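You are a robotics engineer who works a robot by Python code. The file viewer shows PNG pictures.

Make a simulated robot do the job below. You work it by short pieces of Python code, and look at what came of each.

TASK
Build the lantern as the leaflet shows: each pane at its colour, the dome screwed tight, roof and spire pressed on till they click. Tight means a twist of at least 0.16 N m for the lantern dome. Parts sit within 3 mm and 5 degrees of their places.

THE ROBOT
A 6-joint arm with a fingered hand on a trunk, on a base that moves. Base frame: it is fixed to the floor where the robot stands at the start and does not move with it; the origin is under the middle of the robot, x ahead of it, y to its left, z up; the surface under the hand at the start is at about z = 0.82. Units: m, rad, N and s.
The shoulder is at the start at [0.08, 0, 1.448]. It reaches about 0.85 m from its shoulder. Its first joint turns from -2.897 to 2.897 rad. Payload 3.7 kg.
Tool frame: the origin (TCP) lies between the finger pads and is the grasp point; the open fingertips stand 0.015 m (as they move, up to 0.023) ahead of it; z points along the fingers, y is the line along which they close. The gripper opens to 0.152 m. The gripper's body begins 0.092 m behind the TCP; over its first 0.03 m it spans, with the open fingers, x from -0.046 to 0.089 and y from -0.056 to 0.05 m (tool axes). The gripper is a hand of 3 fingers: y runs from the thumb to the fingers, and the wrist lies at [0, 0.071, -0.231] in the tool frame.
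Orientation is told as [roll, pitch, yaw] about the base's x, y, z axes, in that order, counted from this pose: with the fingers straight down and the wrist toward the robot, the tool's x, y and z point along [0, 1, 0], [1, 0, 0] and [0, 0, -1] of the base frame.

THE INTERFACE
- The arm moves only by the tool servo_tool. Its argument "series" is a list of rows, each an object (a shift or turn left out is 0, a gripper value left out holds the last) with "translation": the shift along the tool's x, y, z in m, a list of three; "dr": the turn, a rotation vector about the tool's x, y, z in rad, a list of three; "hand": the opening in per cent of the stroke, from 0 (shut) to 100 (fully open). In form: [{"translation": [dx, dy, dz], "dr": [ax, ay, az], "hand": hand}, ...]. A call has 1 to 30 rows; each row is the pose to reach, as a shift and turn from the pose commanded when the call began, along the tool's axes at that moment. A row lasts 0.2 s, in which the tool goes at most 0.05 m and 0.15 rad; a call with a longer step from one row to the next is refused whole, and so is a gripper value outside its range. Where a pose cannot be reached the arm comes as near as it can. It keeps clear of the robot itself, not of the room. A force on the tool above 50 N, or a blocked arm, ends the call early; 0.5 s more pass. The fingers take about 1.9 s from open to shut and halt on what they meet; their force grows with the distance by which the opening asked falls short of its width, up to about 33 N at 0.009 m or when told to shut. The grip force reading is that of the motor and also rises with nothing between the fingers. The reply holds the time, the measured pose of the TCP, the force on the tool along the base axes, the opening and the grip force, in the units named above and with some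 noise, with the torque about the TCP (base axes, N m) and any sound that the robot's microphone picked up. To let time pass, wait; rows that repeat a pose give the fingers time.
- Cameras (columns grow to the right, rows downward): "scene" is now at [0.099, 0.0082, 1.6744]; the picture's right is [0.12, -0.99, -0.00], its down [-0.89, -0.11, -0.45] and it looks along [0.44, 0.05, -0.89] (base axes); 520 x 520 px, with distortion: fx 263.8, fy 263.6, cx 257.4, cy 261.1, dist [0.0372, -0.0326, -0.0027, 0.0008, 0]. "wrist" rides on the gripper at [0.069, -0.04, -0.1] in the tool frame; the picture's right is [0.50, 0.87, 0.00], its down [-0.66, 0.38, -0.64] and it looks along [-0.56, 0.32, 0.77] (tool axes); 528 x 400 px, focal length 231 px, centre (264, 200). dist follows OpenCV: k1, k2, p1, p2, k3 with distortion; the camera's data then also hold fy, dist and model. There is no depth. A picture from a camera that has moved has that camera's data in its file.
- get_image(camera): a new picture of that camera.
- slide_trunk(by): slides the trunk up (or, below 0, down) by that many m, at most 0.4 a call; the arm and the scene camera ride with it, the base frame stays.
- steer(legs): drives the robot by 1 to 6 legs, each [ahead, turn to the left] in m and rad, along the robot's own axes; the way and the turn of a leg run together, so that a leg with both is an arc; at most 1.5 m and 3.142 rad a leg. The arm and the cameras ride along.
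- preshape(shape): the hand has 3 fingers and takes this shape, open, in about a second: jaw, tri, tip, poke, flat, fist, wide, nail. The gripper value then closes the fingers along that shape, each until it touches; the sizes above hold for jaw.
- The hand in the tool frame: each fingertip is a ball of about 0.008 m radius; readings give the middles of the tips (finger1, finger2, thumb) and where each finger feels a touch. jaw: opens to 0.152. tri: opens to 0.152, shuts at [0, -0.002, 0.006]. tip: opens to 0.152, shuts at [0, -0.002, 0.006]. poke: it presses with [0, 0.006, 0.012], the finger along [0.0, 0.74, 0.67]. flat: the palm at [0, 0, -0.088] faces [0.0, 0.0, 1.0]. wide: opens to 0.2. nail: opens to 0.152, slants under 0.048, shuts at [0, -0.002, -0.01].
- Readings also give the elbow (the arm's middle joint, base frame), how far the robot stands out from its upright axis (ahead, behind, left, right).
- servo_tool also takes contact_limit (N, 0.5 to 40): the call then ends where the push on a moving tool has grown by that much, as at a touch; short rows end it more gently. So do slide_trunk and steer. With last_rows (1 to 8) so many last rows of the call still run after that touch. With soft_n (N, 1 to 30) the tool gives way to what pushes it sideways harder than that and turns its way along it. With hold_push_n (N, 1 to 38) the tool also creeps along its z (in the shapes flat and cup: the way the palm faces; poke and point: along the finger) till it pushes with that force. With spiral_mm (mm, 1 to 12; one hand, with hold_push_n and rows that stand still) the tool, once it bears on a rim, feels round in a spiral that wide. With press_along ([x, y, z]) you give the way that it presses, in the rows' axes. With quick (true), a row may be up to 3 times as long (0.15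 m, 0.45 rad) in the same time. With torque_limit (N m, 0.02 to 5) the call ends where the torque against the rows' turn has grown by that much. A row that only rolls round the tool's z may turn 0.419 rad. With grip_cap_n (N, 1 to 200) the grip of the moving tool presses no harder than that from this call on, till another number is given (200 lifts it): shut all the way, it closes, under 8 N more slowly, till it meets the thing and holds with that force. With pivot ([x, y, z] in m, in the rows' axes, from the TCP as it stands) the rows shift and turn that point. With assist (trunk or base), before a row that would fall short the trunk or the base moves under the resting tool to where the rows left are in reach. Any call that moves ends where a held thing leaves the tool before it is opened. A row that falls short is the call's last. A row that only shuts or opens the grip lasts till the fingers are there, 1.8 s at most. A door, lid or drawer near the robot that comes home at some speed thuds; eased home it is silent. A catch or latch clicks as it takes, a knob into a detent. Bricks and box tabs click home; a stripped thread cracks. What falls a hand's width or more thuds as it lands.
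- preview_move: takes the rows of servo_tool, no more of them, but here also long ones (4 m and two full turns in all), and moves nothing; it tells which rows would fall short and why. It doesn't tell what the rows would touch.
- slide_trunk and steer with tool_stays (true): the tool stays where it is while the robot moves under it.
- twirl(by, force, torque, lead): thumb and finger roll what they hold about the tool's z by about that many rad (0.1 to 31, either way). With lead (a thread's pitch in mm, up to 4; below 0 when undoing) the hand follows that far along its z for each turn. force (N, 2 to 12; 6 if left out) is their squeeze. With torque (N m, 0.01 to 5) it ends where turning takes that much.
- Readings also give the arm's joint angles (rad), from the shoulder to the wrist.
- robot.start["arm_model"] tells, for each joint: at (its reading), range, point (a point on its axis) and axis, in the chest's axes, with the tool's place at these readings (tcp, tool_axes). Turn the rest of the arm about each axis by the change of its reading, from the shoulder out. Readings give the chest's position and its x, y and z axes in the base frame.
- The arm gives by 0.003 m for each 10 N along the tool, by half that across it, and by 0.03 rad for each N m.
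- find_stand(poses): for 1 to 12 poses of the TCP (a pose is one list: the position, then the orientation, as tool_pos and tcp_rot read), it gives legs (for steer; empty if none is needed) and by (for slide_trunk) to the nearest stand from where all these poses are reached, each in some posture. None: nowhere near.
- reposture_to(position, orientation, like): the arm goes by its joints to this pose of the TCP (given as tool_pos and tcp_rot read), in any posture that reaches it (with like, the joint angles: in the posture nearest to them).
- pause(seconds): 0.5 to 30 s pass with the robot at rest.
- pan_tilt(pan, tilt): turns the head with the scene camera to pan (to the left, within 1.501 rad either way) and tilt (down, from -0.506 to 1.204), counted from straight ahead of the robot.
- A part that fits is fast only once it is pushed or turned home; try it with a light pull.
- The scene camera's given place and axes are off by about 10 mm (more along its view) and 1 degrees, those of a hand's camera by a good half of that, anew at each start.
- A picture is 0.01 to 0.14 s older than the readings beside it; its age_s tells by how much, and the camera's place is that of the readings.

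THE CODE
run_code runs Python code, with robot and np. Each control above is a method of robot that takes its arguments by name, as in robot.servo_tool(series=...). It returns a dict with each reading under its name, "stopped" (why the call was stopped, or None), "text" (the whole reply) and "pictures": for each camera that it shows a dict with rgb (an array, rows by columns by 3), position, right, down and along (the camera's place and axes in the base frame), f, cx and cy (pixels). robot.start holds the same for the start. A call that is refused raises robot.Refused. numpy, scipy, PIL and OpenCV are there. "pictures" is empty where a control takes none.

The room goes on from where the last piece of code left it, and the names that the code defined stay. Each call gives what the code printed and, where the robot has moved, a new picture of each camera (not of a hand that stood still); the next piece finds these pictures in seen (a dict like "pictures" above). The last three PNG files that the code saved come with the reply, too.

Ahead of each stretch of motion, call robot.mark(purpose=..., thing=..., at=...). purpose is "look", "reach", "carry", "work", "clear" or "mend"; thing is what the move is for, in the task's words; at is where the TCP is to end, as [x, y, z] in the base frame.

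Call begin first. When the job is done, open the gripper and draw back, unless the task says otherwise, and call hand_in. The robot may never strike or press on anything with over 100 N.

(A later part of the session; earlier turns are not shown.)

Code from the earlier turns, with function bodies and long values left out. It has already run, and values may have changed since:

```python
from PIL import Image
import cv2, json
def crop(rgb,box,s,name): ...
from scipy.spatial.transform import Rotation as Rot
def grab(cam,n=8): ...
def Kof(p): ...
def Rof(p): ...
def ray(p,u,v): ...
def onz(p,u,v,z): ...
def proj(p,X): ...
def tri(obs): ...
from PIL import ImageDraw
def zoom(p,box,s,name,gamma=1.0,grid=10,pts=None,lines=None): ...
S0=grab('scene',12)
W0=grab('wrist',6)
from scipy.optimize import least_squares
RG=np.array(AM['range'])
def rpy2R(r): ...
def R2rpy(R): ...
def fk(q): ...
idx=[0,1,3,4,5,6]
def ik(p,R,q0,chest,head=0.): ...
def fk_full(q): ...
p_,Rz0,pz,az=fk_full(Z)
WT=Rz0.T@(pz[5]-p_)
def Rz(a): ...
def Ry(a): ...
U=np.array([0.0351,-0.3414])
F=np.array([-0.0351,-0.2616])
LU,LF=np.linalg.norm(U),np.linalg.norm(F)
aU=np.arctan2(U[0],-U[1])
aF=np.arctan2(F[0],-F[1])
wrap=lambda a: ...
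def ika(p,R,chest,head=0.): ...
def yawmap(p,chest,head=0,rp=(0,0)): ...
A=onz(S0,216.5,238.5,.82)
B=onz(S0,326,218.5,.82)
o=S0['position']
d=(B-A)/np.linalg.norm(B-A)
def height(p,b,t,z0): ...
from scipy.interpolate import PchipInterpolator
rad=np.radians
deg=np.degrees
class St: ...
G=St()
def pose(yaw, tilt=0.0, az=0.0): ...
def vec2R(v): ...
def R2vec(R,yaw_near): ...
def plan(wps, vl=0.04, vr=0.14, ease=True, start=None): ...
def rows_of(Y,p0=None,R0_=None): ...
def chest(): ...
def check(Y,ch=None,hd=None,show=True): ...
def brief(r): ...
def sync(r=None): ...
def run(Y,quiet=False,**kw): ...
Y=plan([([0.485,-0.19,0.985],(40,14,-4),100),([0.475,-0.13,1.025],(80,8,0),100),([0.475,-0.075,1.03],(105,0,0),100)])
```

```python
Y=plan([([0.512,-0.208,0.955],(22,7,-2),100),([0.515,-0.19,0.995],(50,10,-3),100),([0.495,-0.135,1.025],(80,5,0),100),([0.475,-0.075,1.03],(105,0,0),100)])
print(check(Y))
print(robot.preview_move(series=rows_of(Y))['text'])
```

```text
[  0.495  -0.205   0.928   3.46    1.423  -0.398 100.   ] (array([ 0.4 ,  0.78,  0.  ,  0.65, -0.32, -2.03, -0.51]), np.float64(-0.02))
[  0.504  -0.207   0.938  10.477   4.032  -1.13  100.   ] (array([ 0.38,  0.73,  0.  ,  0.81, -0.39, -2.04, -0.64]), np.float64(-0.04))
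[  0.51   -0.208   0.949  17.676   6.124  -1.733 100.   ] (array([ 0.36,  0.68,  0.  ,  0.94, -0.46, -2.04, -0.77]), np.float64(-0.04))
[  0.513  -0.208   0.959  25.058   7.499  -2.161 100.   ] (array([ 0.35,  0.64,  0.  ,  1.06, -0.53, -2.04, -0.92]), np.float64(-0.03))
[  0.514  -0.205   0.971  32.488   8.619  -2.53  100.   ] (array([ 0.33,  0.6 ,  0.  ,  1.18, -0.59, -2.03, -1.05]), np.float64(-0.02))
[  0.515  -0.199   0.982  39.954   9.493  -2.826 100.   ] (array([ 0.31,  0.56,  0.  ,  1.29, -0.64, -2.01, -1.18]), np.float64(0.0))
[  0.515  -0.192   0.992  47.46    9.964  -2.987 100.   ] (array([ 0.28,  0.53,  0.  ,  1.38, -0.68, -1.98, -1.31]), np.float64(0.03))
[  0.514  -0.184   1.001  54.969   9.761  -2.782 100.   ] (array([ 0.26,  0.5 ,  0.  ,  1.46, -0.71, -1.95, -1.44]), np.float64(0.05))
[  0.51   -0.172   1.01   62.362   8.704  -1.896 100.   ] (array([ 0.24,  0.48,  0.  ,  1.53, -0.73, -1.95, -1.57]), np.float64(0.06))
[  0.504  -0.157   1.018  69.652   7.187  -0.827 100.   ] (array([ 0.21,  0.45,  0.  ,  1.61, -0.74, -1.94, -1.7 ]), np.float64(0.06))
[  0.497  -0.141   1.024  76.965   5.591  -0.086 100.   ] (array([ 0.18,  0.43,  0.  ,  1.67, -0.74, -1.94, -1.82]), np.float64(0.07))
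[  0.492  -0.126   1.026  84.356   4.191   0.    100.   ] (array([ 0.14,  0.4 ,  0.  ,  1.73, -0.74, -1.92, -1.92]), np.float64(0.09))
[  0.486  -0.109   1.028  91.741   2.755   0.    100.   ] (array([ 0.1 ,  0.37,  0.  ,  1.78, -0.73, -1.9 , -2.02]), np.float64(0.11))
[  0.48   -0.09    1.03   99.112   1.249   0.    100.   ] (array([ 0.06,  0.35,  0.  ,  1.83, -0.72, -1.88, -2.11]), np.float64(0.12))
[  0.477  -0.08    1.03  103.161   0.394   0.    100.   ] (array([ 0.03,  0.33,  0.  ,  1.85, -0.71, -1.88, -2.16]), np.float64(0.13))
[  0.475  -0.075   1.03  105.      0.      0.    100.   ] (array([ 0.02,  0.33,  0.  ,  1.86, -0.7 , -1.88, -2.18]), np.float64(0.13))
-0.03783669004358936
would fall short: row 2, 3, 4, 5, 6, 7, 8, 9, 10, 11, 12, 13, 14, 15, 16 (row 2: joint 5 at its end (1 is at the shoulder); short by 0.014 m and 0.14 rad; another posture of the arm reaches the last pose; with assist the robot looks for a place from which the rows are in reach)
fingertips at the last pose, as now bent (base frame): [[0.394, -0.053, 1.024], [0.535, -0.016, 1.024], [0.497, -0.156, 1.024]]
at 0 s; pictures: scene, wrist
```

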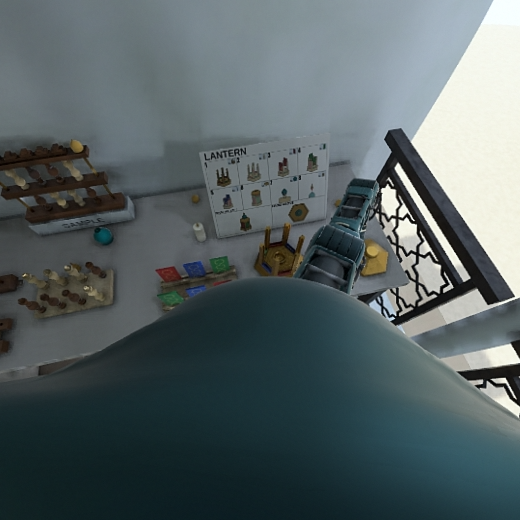

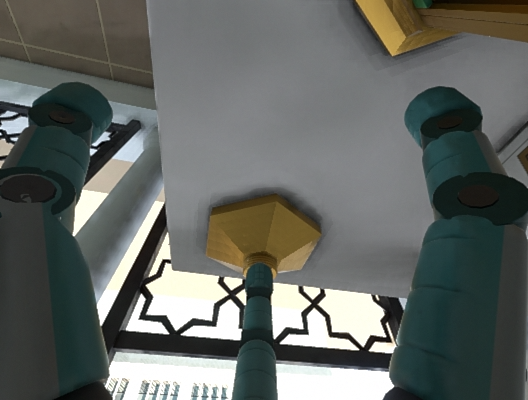

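```python
def q2y(q,yn,h,c=None,hd=None):
    c0,h0=chest(); c=c0 if c is None else c; hd=h0 if hd is None else hd
    p,R,_=fk(q); R=Rz(hd)@R; u,_,vt=np.linalg.svd(R); R=u@vt
    return np.r_[Rz(hd)@p+c,R2vec(R,yn),h]
def qof(p,o):
    o=np.r_[o,0,0] if np.isscalar(o) else o
    c,h=chest(); return ika(p,vec2R(o),c,h)[0][0]
def tips(y,r=None):
    r=0.008+0.076*y[6]/100 if r is None else r
    T=np.array([[0.866*r,r/2,0.006],[-0.866*r,r/2,0.006],[0,-r,0.006]])
    return T@vec2R(y[3:6]).T+y[:3]
qa=qof(G.p,0); qb=qof([0.475,-0.075,1.03],105)
wps=[];yn=0
for s,s1 in ((0.25,0.08),(0.5,0.28),(0.75,0.6)):
    q=qa+(qb-qa)*s; q[0]=qa[0]+(qb[0]-qa[0])*s1; q[5]+=0.02
    y=q2y(q,yn,100); yn=y[3]; wps.append((y[:3],y[3:6],100)); print(y.round(3))
wps.append(([0.475,-0.075,1.03],105,100))
Y=plan(wps); print(check(Y))
for y in Y:
    t=tips(y); print(np.c_[np.linalg.norm(t[:,:2]-[0.535,-0.016],axis=1),t[:,2]].round(3).tolist())
print(robot.preview_move(series=rows_of(Y))['text'])
```

```text
[  0.521  -0.192   0.936  23.908   7.934   4.918 100.   ]
[  0.527  -0.158   0.961  50.585   8.361   8.301 100.   ]
[  0.513  -0.115   0.992  78.609   4.572   6.949 100.   ]
[  0.496  -0.203   0.924   3.335   1.65    0.81  100.   ] (array([ 0.4 ,  0.8 ,  0.  ,  0.59, -0.3 , -2.  , -0.5 ]), np.float64(0.01))
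[  0.508  -0.2     0.927  10.142   4.697   2.347 100.   ] (array([ 0.39,  0.76,  0.  ,  0.7 , -0.32, -1.98, -0.63]), np.float64(0.02))
[  0.517  -0.196   0.931  17.253   7.004   3.77  100.   ] (array([ 0.38,  0.73,  0.  ,  0.8 , -0.35, -1.97, -0.76]), np.float64(0.04))
[  0.522  -0.191   0.936  24.685   7.958   5.042 100.   ] (array([ 0.37,  0.69,  0.  ,  0.88, -0.39, -1.95, -0.89]), np.float64(0.06))
[  0.524  -0.184   0.942  32.191   8.155   6.318 100.   ] (array([ 0.35,  0.66,  0.  ,  0.97, -0.42, -1.94, -1.01]), np.float64(0.06))
[  0.526  -0.174   0.949  39.716   8.288   7.487 100.   ] (array([ 0.33,  0.63,  0.  ,  1.06, -0.45, -1.94, -1.14]), np.float64(0.07))
[  0.527  -0.163   0.957  47.295   8.354   8.214 100.   ] (array([ 0.31,  0.59,  0.  ,  1.16, -0.48, -1.93, -1.26]), np.float64(0.08))
[  0.527  -0.152   0.965  54.906   8.204   8.26  100.   ] (array([ 0.28,  0.55,  0.  ,  1.26, -0.51, -1.91, -1.37]), np.float64(0.09))
[  0.524  -0.14    0.973  62.466   7.338   8.016 100.   ] (array([ 0.25,  0.52,  0.  ,  1.35, -0.54, -1.9 , -1.49]), np.float64(0.1))
[  0.519  -0.128   0.982  69.963   6.064   7.597 100.   ] (array([ 0.21,  0.49,  0.  ,  1.44, -0.57, -1.9 , -1.61]), np.float64(0.11))
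[  0.514  -0.116   0.991  77.445   4.754   7.044 100.   ] (array([ 0.18,  0.46,  0.  ,  1.52, -0.6 , -1.89, -1.73]), np.float64(0.12))
[  0.507  -0.105   1.001  84.904   3.58    6.082 100.   ] (array([ 0.14,  0.42,  0.  ,  1.61, -0.62, -1.88, -1.85]), np.float64(0.13))
[  0.497  -0.094   1.011  92.211   2.35    4.332 100.   ] (array([ 0.1 ,  0.39,  0.  ,  1.7 , -0.65, -1.88, -1.96]), np.float64(0.13))
[  0.485  -0.083   1.021  99.362   1.066   2.05  100.   ] (array([ 0.06,  0.35,  0.  ,  1.79, -0.68, -1.87, -2.08]), np.float64(0.13))
[  0.478  -0.078   1.027 103.244   0.337   0.655 100.   ] (array([ 0.03,  0.34,  0.  ,  1.84, -0.7 , -1.88, -2.15]), np.float64(0.13))
[  0.475  -0.075   1.03  105.      0.      0.    100.   ] (array([ 0.02,  0.33,  0.  ,  1.86, -0.7 , -1.88, -2.18]), np.float64(0.13))
0.008326138833109953
[[0.112, 0.92], [0.257, 0.918], [0.227, 0.916]]
[[0.105, 0.927], [0.25, 0.923], [0.227, 0.914]]
[[0.098, 0.933], [0.241, 0.929], [0.226, 0.914]]
[[0.092, 0.939], [0.23, 0.935], [0.227, 0.917]]
[[0.085, 0.945], [0.216, 0.943], [0.226, 0.921]]
[[0.078, 0.952], [0.2, 0.951], [0.222, 0.927]]
[[0.074, 0.959], [0.181, 0.961], [0.216, 0.934]]
[[0.074, 0.965], [0.162, 0.97], [0.21, 0.942]]
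[[0.077, 0.971], [0.141, 0.979], [0.203, 0.952]]
[[0.084, 0.979], [0.118, 0.987], [0.194, 0.962]]
[[0.093, 0.987], [0.095, 0.995], [0.185, 0.973]]
[[0.105, 0.995], [0.072, 1.003], [0.175, 0.985]]
[[0.118, 1.005], [0.047, 1.011], [0.165, 0.999]]
[[0.134, 1.015], [0.021, 1.018], [0.154, 1.013]]
[[0.142, 1.021], [0.006, 1.022], [0.148, 1.02]]
[[0.146, 1.024], [0.001, 1.024], [0.145, 1.024]]
every row is in reach
fingertips at the last pose, as now bent (base frame): [[0.394, -0.053, 1.024], [0.535, -0.016, 1.024], [0.497, -0.156, 1.024]]
at 0 s; pictures: scene, wrist
```

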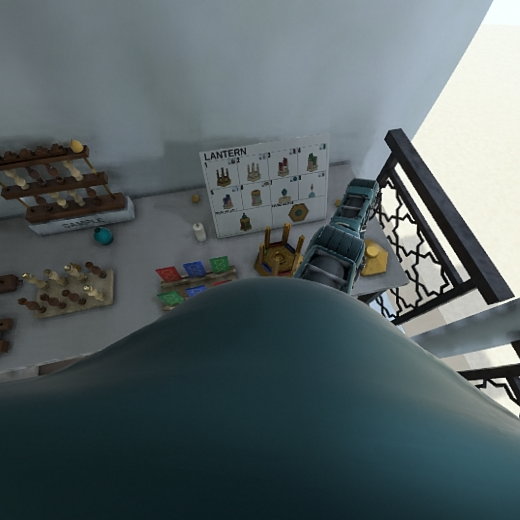

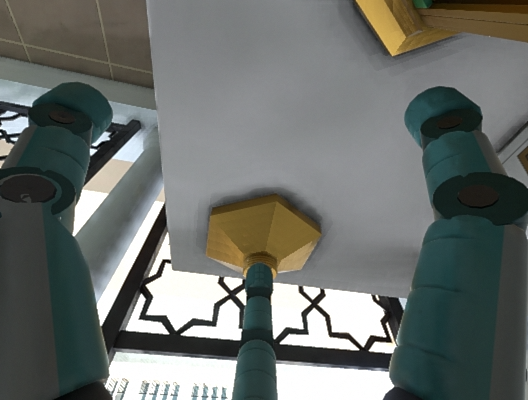

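```python
wps=[];yn=0
for s,s1,s2 in ((0.25,-0.03,0.3),(0.5,0.03,0.62),(0.75,0.42,0.9)):
    q=qa+(qb-qa)*s; q[0]=qa[0]+(qb[0]-qa[0])*s1; q[5]+=0.01; q[[1,3]]=(qa+(qb-qa)*s2)[[1,3]]
    y=q2y(q,yn,100); yn=y[3]; wps.append((y[:3],y[3:6],100)); print(y.round(3))
wps.append(([0.475,-0.075,1.03],105,100))
Y=plan(wps); print(check(Y,show=False))
for y in Y:
    t=tips(y); print(np.c_[np.linalg.norm(t[:,:2]-[0.535,-0.016],axis=1),t[:,2]].round(3).tolist())
print(robot.preview_move(series=rows_of(Y))['text'])
```

```text
[  0.516  -0.211   0.94   21.405   9.833   3.822 100.   ]
[  0.512  -0.201   0.975  45.322  13.937   5.562 100.   ]
[  0.498  -0.142   1.014  74.823  11.529   5.172 100.   ]
0.00952497530102936
[[0.115, 0.921], [0.26, 0.919], [0.23, 0.915]]
[[0.114, 0.929], [0.259, 0.926], [0.235, 0.915]]
[[0.113, 0.937], [0.255, 0.935], [0.24, 0.916]]
[[0.112, 0.945], [0.249, 0.946], [0.247, 0.921]]
[[0.111, 0.955], [0.238, 0.961], [0.252, 0.929]]
[[0.111, 0.965], [0.225, 0.976], [0.254, 0.94]]
[[0.113, 0.974], [0.21, 0.99], [0.255, 0.953]]
[[0.112, 0.982], [0.188, 1.002], [0.249, 0.966]]
[[0.111, 0.991], [0.16, 1.014], [0.237, 0.979]]
[[0.112, 0.998], [0.13, 1.023], [0.222, 0.991]]
[[0.117, 1.003], [0.101, 1.028], [0.207, 1.0]]
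[[0.124, 1.008], [0.074, 1.03], [0.192, 1.009]]
[[0.132, 1.014], [0.047, 1.03], [0.176, 1.016]]
[[0.14, 1.02], [0.02, 1.027], [0.159, 1.022]]
[[0.144, 1.023], [0.006, 1.025], [0.15, 1.023]]
[[0.146, 1.024], [0.001, 1.024], [0.145, 1.024]]
every row is in reach
fingertips at the last pose, as now bent (base frame): [[0.394, -0.053, 1.024], [0.535, -0.016, 1.024], [0.497, -0.156, 1.024]]
at 0 s; pictures: scene, wrist
```

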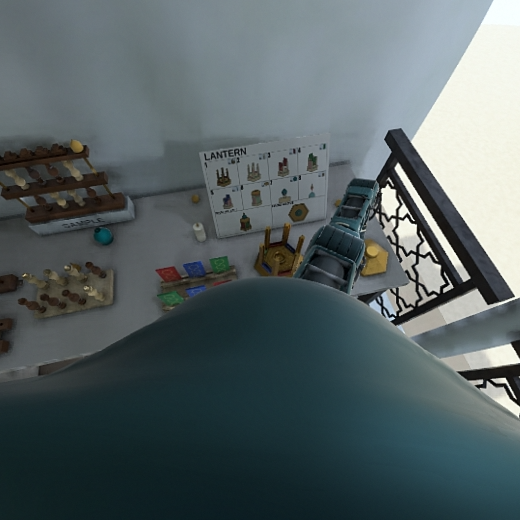

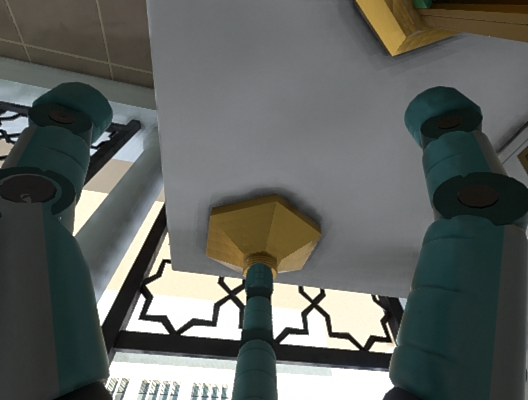

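```python
robot.mark(purpose='reach',thing='candle',at=[0.595,0.283,0.88])
Y=plan(wps[:3]); print(check(Y,show=False))
r=run(Y)
W1=grab('wrist',6); S1=grab('scene',8)
def up(p,name,s=2.5,g=0.8,**k): zoom(p,(0,0,p['rgb'].shape[1],p['rgb'].shape[0]),s,name,g,grid=20,**k)
up(W1,'a.png')
print(robot.get_image(camera='wrist').keys())
```

```text
0.009341030961179886
stopped : None | t : 2.8 | tool_pos : [0.4985, -0.1407, 1.0141] | tcp_rot : [-0.174, -0.134, 1.319] | ft_force : [-0.8, 0.4, 0.8] | wrist_torque : [-0.02, 0.01, 0.03] | gripper_width : 0.1518 | grip_force : 0.2 | fingertips : [[0.0732, 0.0418, 0.0059], [-0.0724, 0.0422, 0.006], [0.0005, -0.0837, 0.006]] | joint angles : [0.236, 0.375, 0.0, 1.737, -0.604, -1.897, -1.744] | joints allow a turn about the tool's z of : [0.175, -1.222] | trunk travel left (down, up) : [-0.809, 0.031] | robot x, y, heading : [-0.0028, 0.0009, -0.006] | chest position : [0.0004, 0.0009, 1.4489] | 
err mm [0.3 1.4 0.5]
dict_keys(['stopped', 'text', 'taken', 'pictures'])
at 3 s; pictures: scene, wrist, a.png
```

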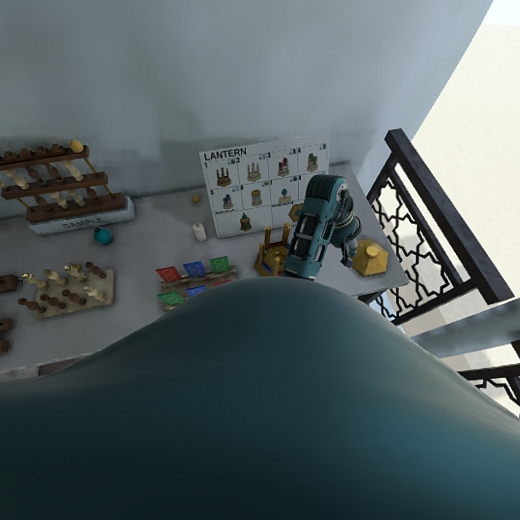

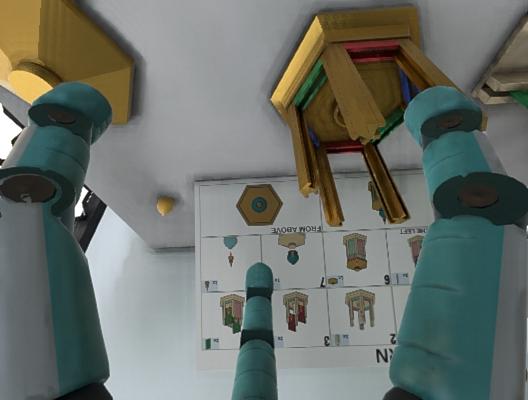

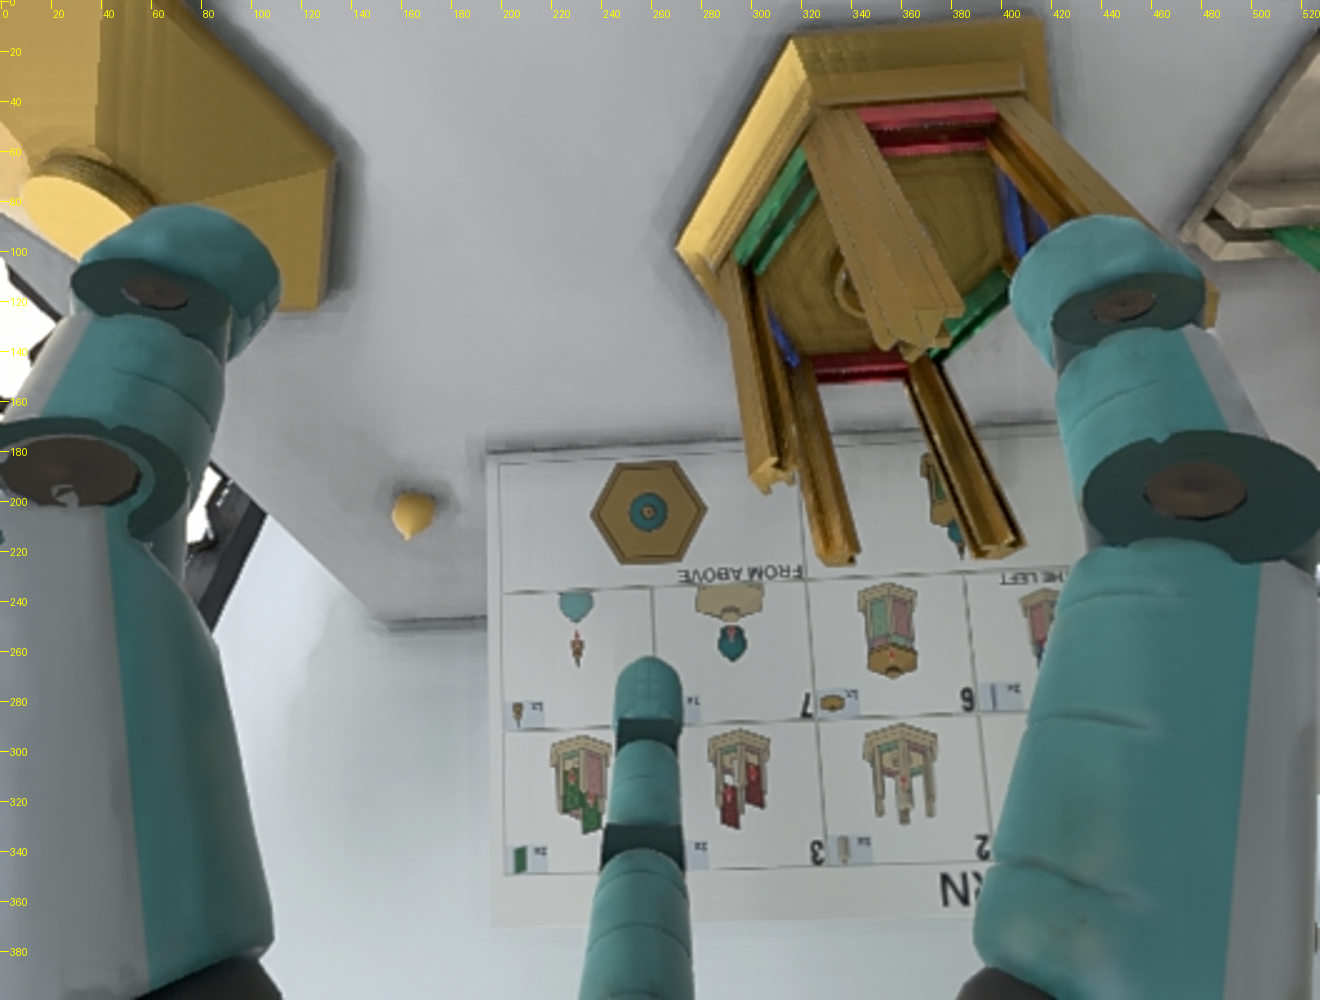

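```python
W1=grab('wrist',16)
im=Image.fromarray(W1['rgb']).crop((140,170,440,375)).rotate(180); im.resize((1500,1025),Image.LANCZOS).save('a.png')
zoom(W1,(260,0,500,235),5,'b.png',0.8)
im=Image.fromarray(W1['rgb']).crop((150,185,310,300)).rotate(180); im.resize((1440,1035),Image.LANCZOS).save('c.png')
print(tri([(S0,338,203),(W1,165,205)]))
```

```text
(array([ 0.8604, -0.2549,  0.7792]), [array([ 2.8, -0.1]), array([ 5.3, -0.2])])
at 3 s; pictures: a.png, b.png, c.png
```

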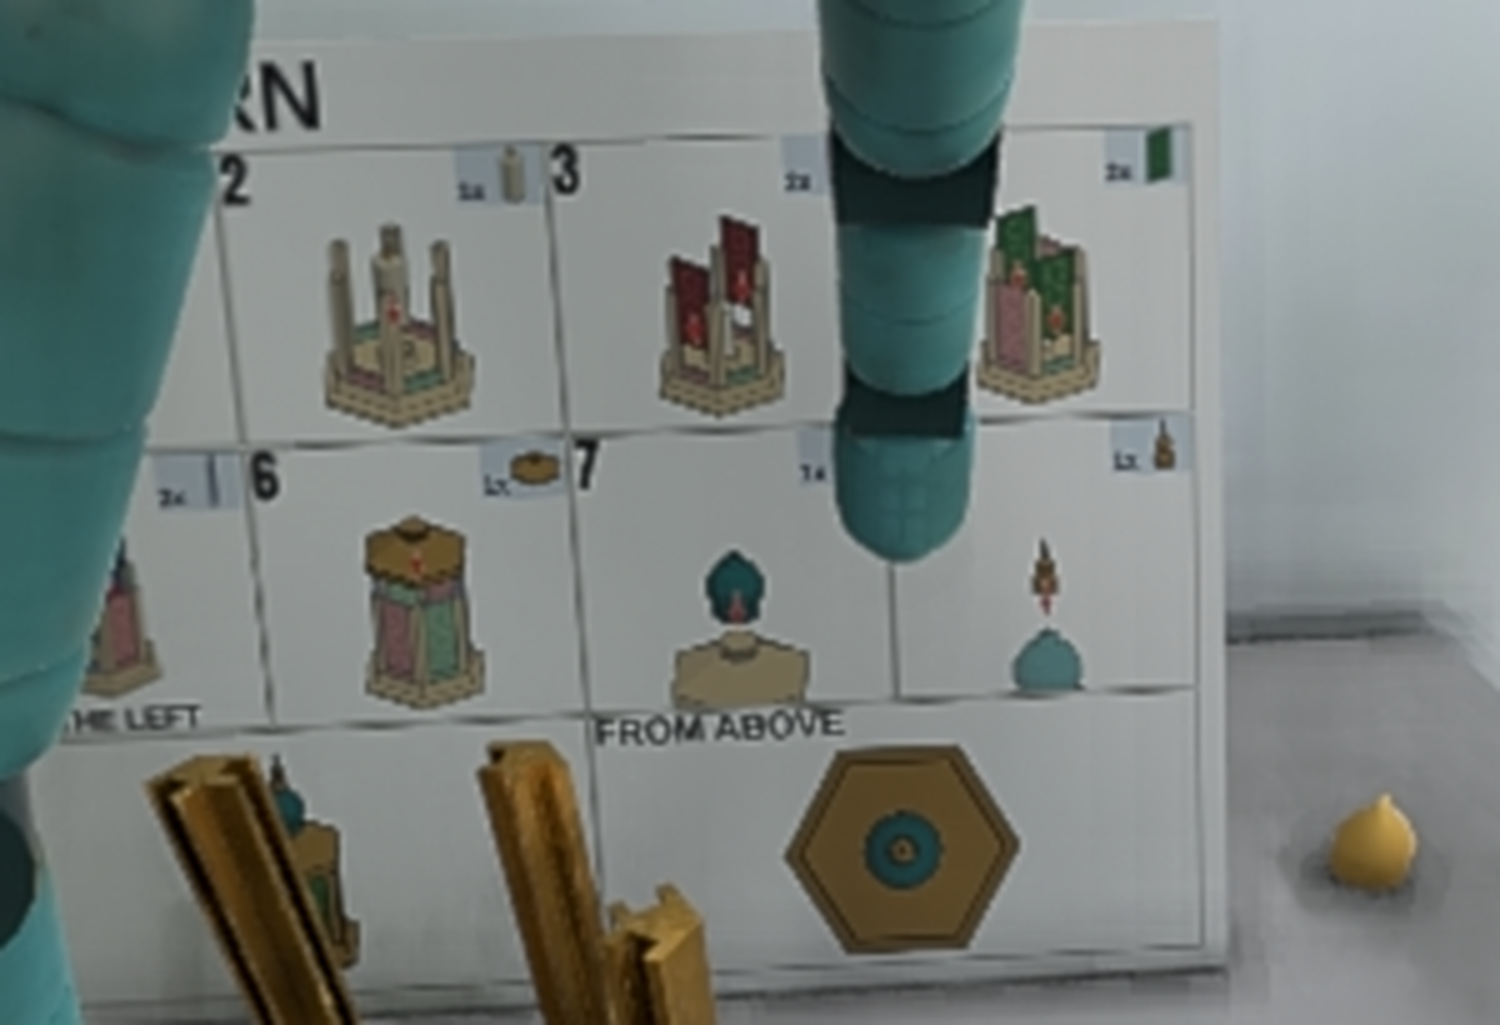

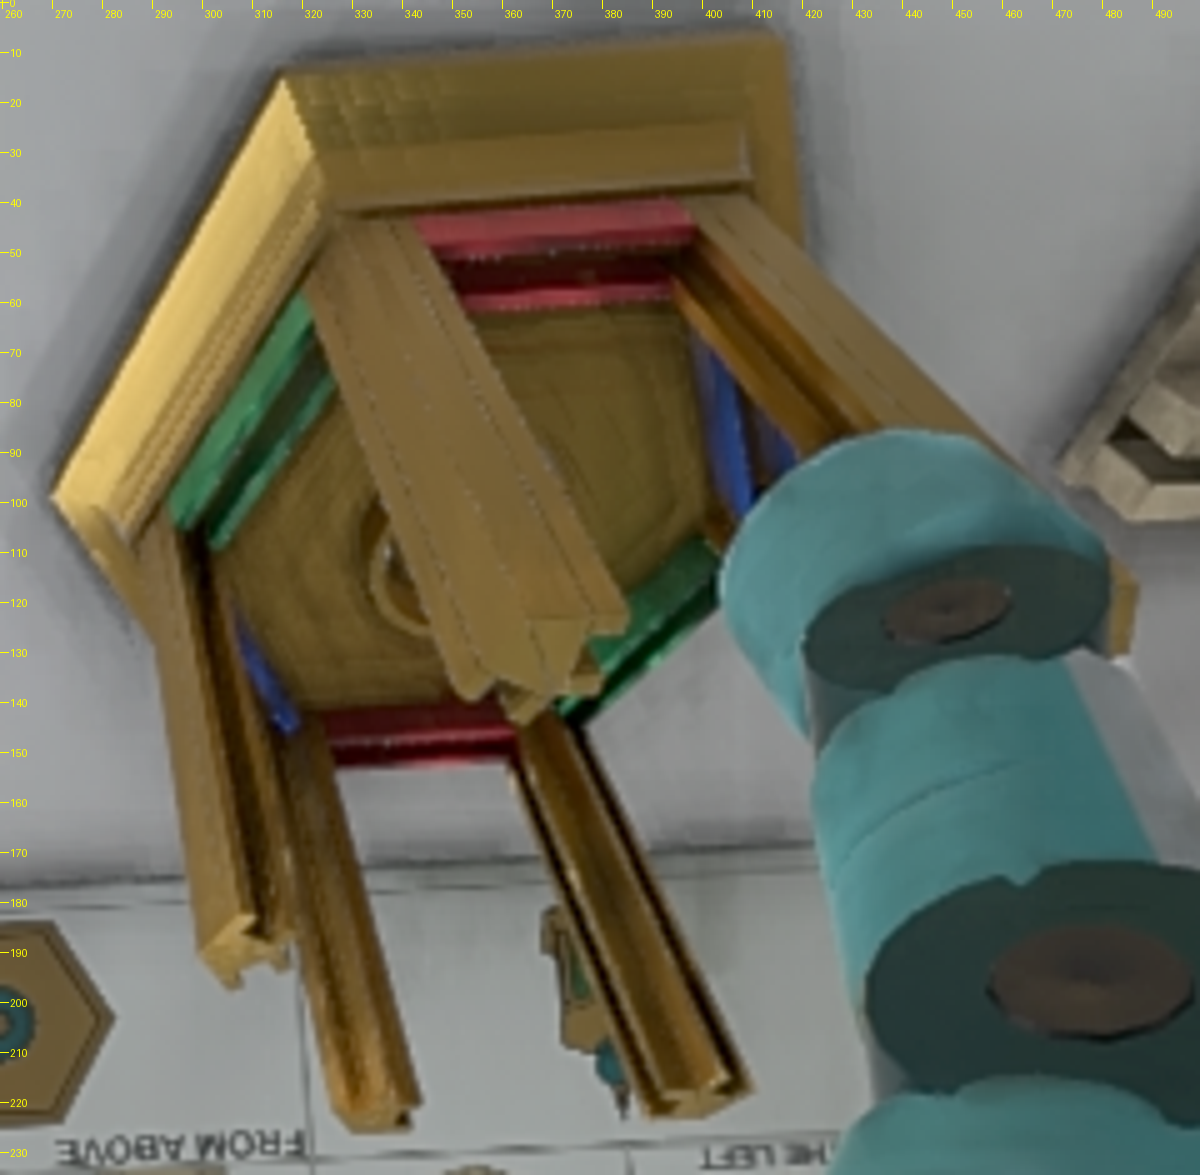

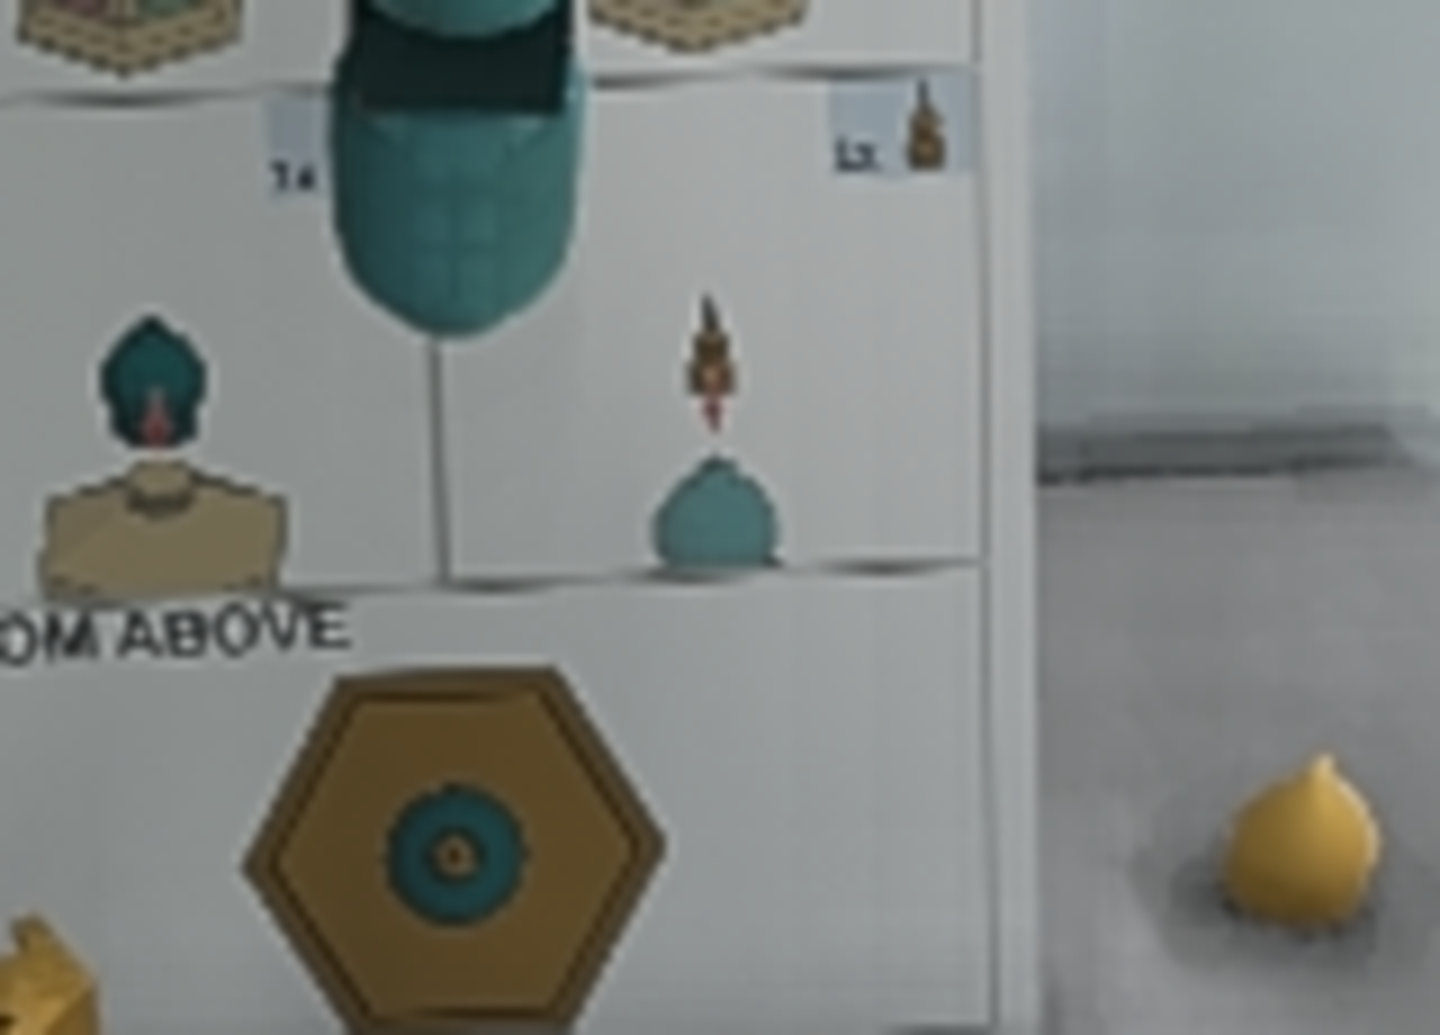

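```python
Y=plan([([0.522,-0.035,1.025],(105,0,0),100)]); print(check(Y,show=False))
r=run(Y)
W2=grab('wrist',12); S2=grab('scene',8)
up(W2,'a.png')
```

```text
0.11251811709699866
stopped : None | t : 4.7 | tool_pos : [0.5225, -0.0348, 1.0258] | tcp_rot : [0.002, -0.002, 1.833] | ft_force : [-0.3, 0.7, -0.1] | wrist_torque : [0.02, 0.04, 0.01] | gripper_width : 0.1518 | grip_force : 0.1 | fingertips : [[0.0732, 0.0418, 0.0059], [-0.0724, 0.0422, 0.006], [0.0005, -0.0837, 0.006]] | joint angles : [-0.077, 0.452, 0.0, 1.637, -0.717, -1.854, -2.049] | joints allow a turn about the tool's z of : [0.175, -1.047] | trunk travel left (down, up) : [-0.809, 0.031] | robot x, y, heading : [-0.0028, 0.0009, -0.006] | chest position : [0.0005, 0.0009, 1.4489] | 
err mm [0.5 0.2 0.8]
at 5 s; pictures: scene, wrist, a.png
```

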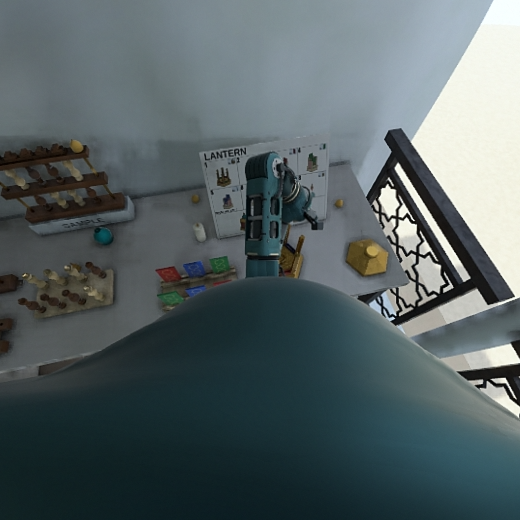

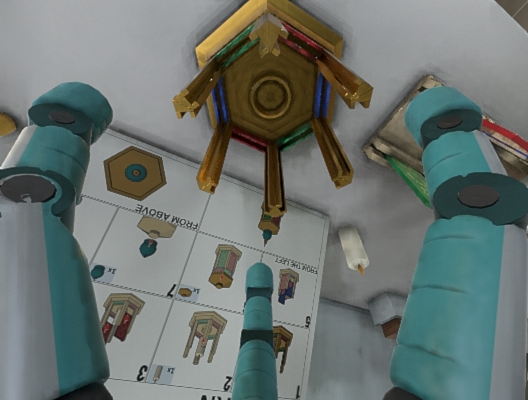

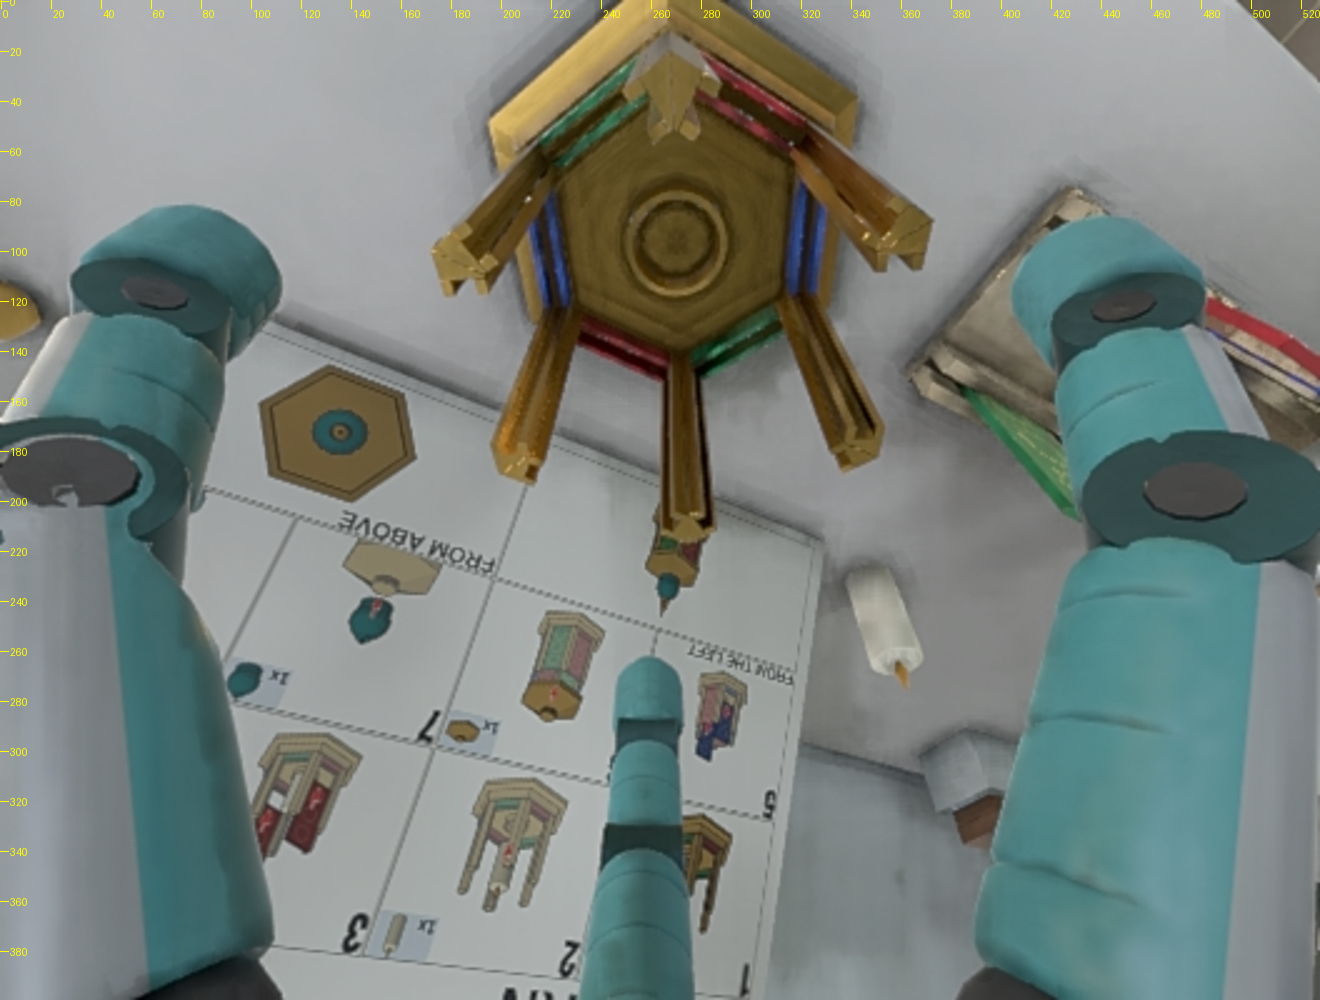

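```python
W2=grab('wrist',20)
zoom(W2,(165,0,385,130),7,'a.png',0.8)
zoom(W2,(185,110,385,225),7,'b.png',0.8)
zoom(W2,(315,205,395,290),10,'c.png',0.8)
print(tri([(S0,197,224.5),(W2,360,265)]))
```

```text
(array([0.6025, 0.2869, 0.8839]), [array([0. , 2.3]), array([-2.3,  3.8])])
at 5 s; pictures: a.png, b.png, c.png
```

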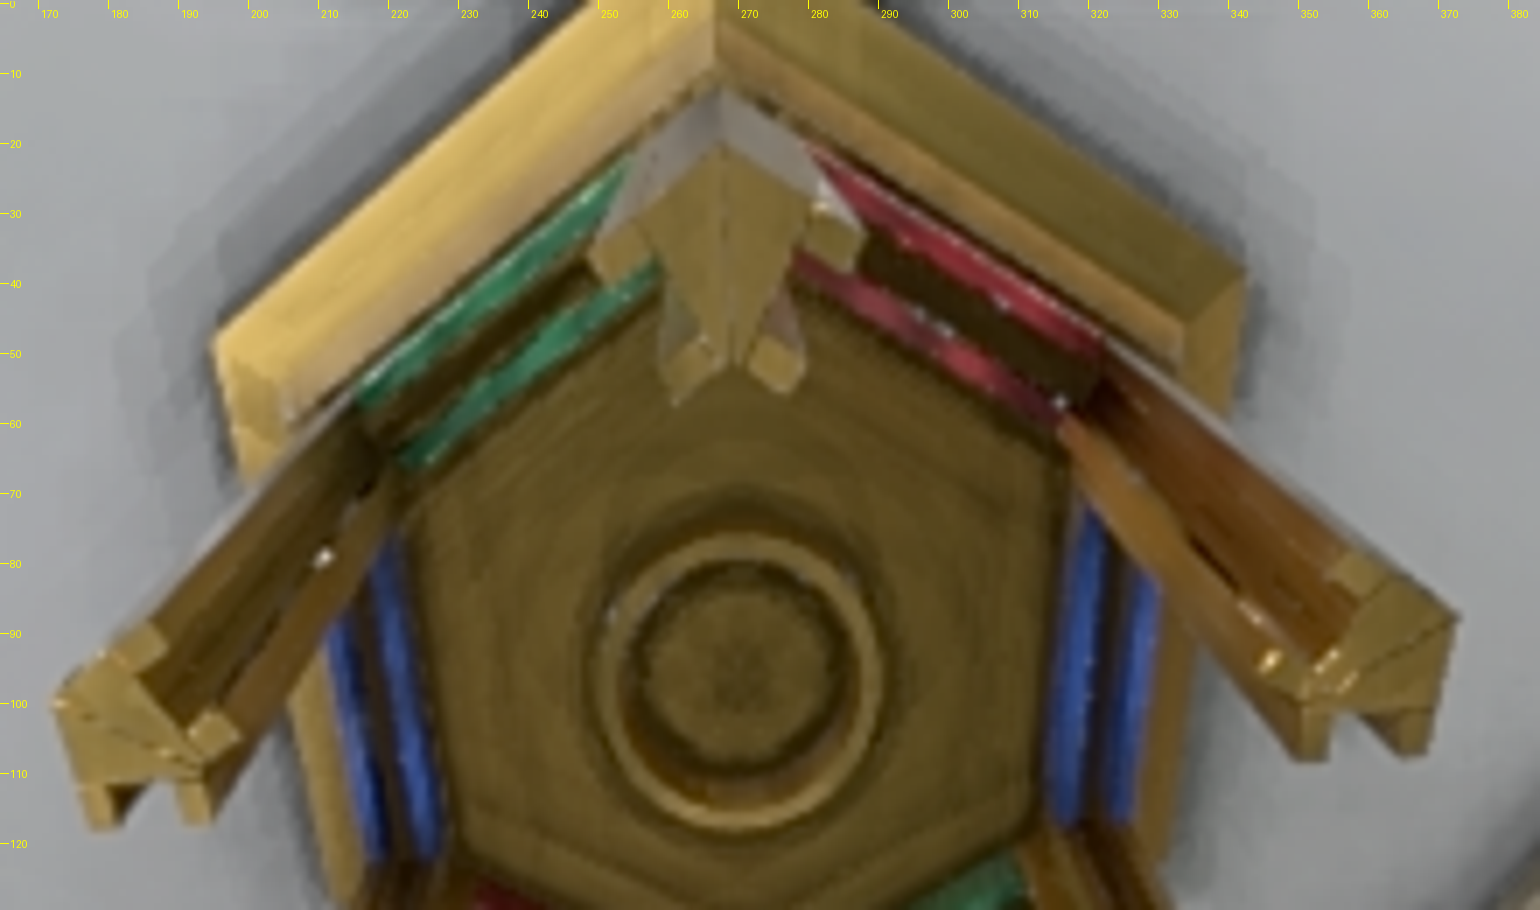

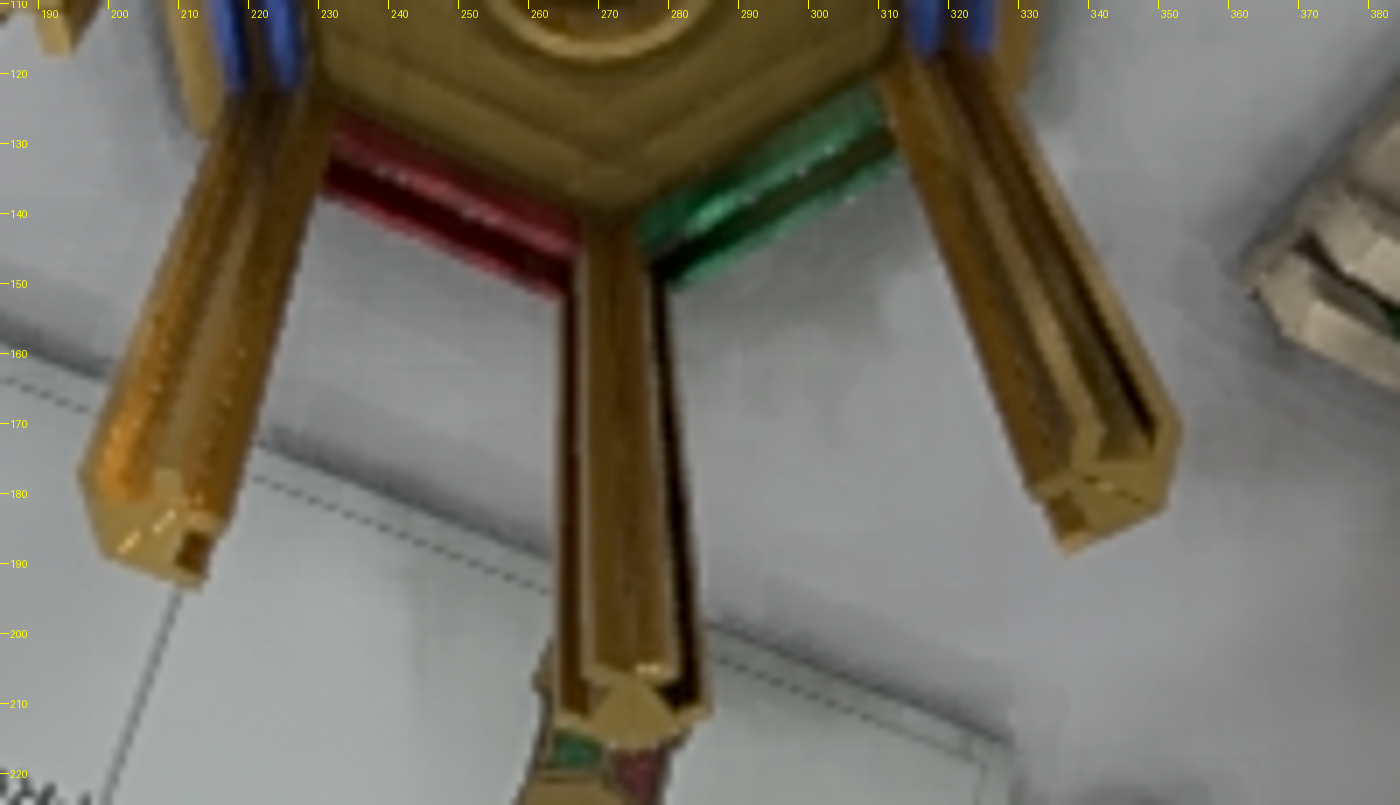

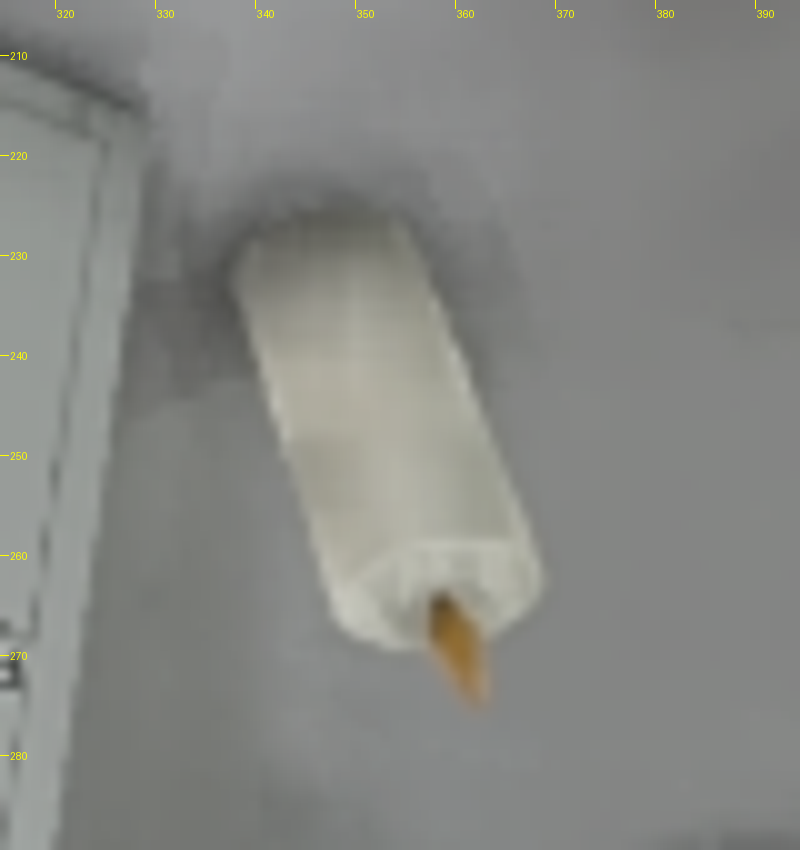

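```python
# nominal camera in the tool frame (from the start picture)
pw=robot.start['pictures']['wrist']
CZ=np.array([-0.5579,0.3207,0.7654]);CX=np.array([0.4986,0.8668,0.0]);CX=CX-CZ*(CX@CZ);CX/=np.linalg.norm(CX);CZ/=np.linalg.norm(CZ);CY=np.cross(CZ,CX)
RC=np.array([CX,CY,CZ]); PC=np.array([0.0693,-0.0395,-0.0996])
print(RC)
def ortho(M):
    u,_,vt=np.linalg.svd(M);return u@vt
def toolof(p):
    R=ortho(Rof(p).T@RC); return np.array(p['position'])-R@PC,R
for p in (W0,W1,W2):
    t,R=toolof(p);print(t,R2rpy(R))
HE=np.zeros(6)
def cal(p,he=None):
    he=HE if he is None else he
    q=dict(p); R=ortho(Rof(p)); q['position']=np.array(p['position'])+R.T@he[:3]
    R2=Rot.from_rotvec(he[3:6]).as_matrix().T@R; q['right'],q['down'],q['along']=R2
    if len(he)>6: q['f']=p['f']*(1+he[6])
    return q
def pj(p,X):
    Xc=(np.atleast_2d(X)-p['position'])@Rof(p).T
    return Xc[:,:2]/Xc[:,2:]*p['f']+[p['cx']-.5,p['cy']-.5]
def hexp(c,th,k,r,z): 
    a=th+rad(30+60*k); return np.array([c[0]+r*np.cos(a),c[1]+r*np.sin(a),z])
# k: 0=49deg,1=109,2=169,3=229,4=289,5=349
OB=[(W2,'top',3,267.4,19.8),(W2,'top',4,171.8,99.3),(W2,'top',2,373.0,87.3),(W2,'top',5,199,188.7),(W2,'top',0,274.8,216.5),(W2,'top',1,351,182.2),
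    (W2,'bot',4,195,48.5),(W2,'bot',2,342.3,38),(W1,'bot',3,315.8,13.6),(W1,'bot',4,269.5,99.5),(W1,'bot',2,415.5,5.5),
    (W1,'top',3,364.5,123.3),(W1,'top',4,298.7,189.5),(W1,'top',5,330,226),(W1,'top',0,401,223),(W0,'bot',4,392,56)]
def res(x):
    he=x[:6];c=x[6:8];th=x[8];out=[]
    for p,n,k,u,v in OB:
        X=hexp(c,th,k,*(x[9:11] if n=='top' else x[11:13])); out+=list(pj(cal(p,he),X)[0]-[u,v])
    return np.r_[np.array(out)/0.5,he[:3]/0.004,he[3:]/0.008]
s=least_squares(res,np.r_[np.zeros(6),0.535,-0.016,rad(19),0.07,0.96,0.085,0.82])
print(s.x,deg(s.x[8]));print((s.fun[:-6]*0.5).reshape(-1,2).round(1).tolist());print(np.sqrt(np.diag(np.linalg.inv(s.jac.T@s.jac))))
```

```text
[[ 0.4985  0.8669  0.0001]
 [-0.6635  0.3817 -0.6435]
 [-0.5579  0.3207  0.7654]]
[ 0.4904 -0.2035  0.9225] [-0.0001  0.0001  0.0001]
[ 0.4975 -0.1418  1.014 ] [-0.1744 -0.1336  1.3213]
[ 0.5222 -0.0351  1.0248] [ 0.0014 -0.0003  1.8371]
[ 0.0026 -0.0035  0.0076 -0.0078 -0.0099 -0.0046  0.5175 -0.0294  0.3211  0.0714  0.9657  0.0911  0.8216] 18.399131294978716
[[0.0, 0.2], [-0.1, -0.2], [-0.3, -0.2], [0.0, 0.3], [0.2, 0.5], [-0.2, 0.5], [0.0, -0.5], [1.2, -0.4], [-0.9, 0.9], [-0.1, -0.9], [-0.1, 0.6], [-0.1, -0.7], [0.6, 0.6], [0.3, -0.0], [-0.3, -0.4], [-0.0, -0.1]]
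[0.0005 0.0024 0.0022 0.0025 0.0037 0.0037 0.001  0.0006 0.0049 0.0005 0.0023 0.0008 0.0018]
at 5 s; pictures: none, as the robot has not moved
```

```python
HE=s.x[:6].copy(); LC=s.x[6:8].copy(); LT=s.x[8]; ZT=s.x[10]; Z0=s.x[12]
def rect(p,org,ex,ey,xr,yr,res_mm,name=None,g=0.8,step=10,marks=None,ret=False):
    # orthophoto of plane org+a*ex+b*ey (mm ranges); a to the right, b upward
    a=np.arange(xr[0],xr[1],res_mm);b=np.arange(yr[1],yr[0],-res_mm)
    A,B=np.meshgrid(a,b); X=np.array(org)+A[...,None]*np.array(ex)/1000+B[...,None]*np.array(ey)/1000
    uv=(proj(p,X.reshape(-1,3))-0.5 if 'dist' in p else pj(p,X.reshape(-1,3))).reshape(A.shape+(2,)).astype(np.float32)
    im=cv2.remap(p['rgb'],uv[...,0],uv[...,1],cv2.INTER_CUBIC)
    im=Image.fromarray((255*(im/255.)**g).astype(np.uint8)); d=ImageDraw.Draw(im)
    T=lambda x,y:((x-xr[0])/res_mm,(yr[1]-y)/res_mm)
    for x in range(-(-int(xr[0])//step)*step,int(xr[1]),step):
        d.line([(T(x,0)[0],0),(T(x,0)[0],8)],fill=(255,255,0)); d.text((T(x,0)[0]+2,8),str(x),fill=(255,255,0))
        for y in range(-(-int(yr[0])//step)*step,int(yr[1]),step): 
            u,v=T(x,y); d.point([(u,v),(u+1,v),(u-1,v),(u,v+1),(u,v-1)],fill=(0,255,255))
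    for y in range(-(-int(yr[0])//step)*step,int(yr[1]),step):
        d.line([(0,T(0,y)[1]),(8,T(0,y)[1])],fill=(255,255,0)); d.text((10,T(0,y)[1]-5),str(y),fill=(255,255,0))
    for L in (marks or []): d.line([T(*q) for q in L],fill=(255,0,255))
    if name: im.save(name)
    return im
es=np.array([np.cos(LT),np.sin(LT),0]);et=np.array([-np.sin(LT),np.cos(LT),0]);ez=np.array([0,0,1.])
rect(cal(W2),[*LC,ZT],-et,es,(-80,80),(-75,75),0.125,'a.png')
rect(cal(W2),[*LC,0.855],-et,es,(-80,80),(-75,75),0.125,'b.png')
rect(cal(W1),[*LC,0.855],-et,es,(-80,80),(-75,75),0.125,'c.png')
```

```text
at 5 s; pictures: a.png, b.png, c.png
```

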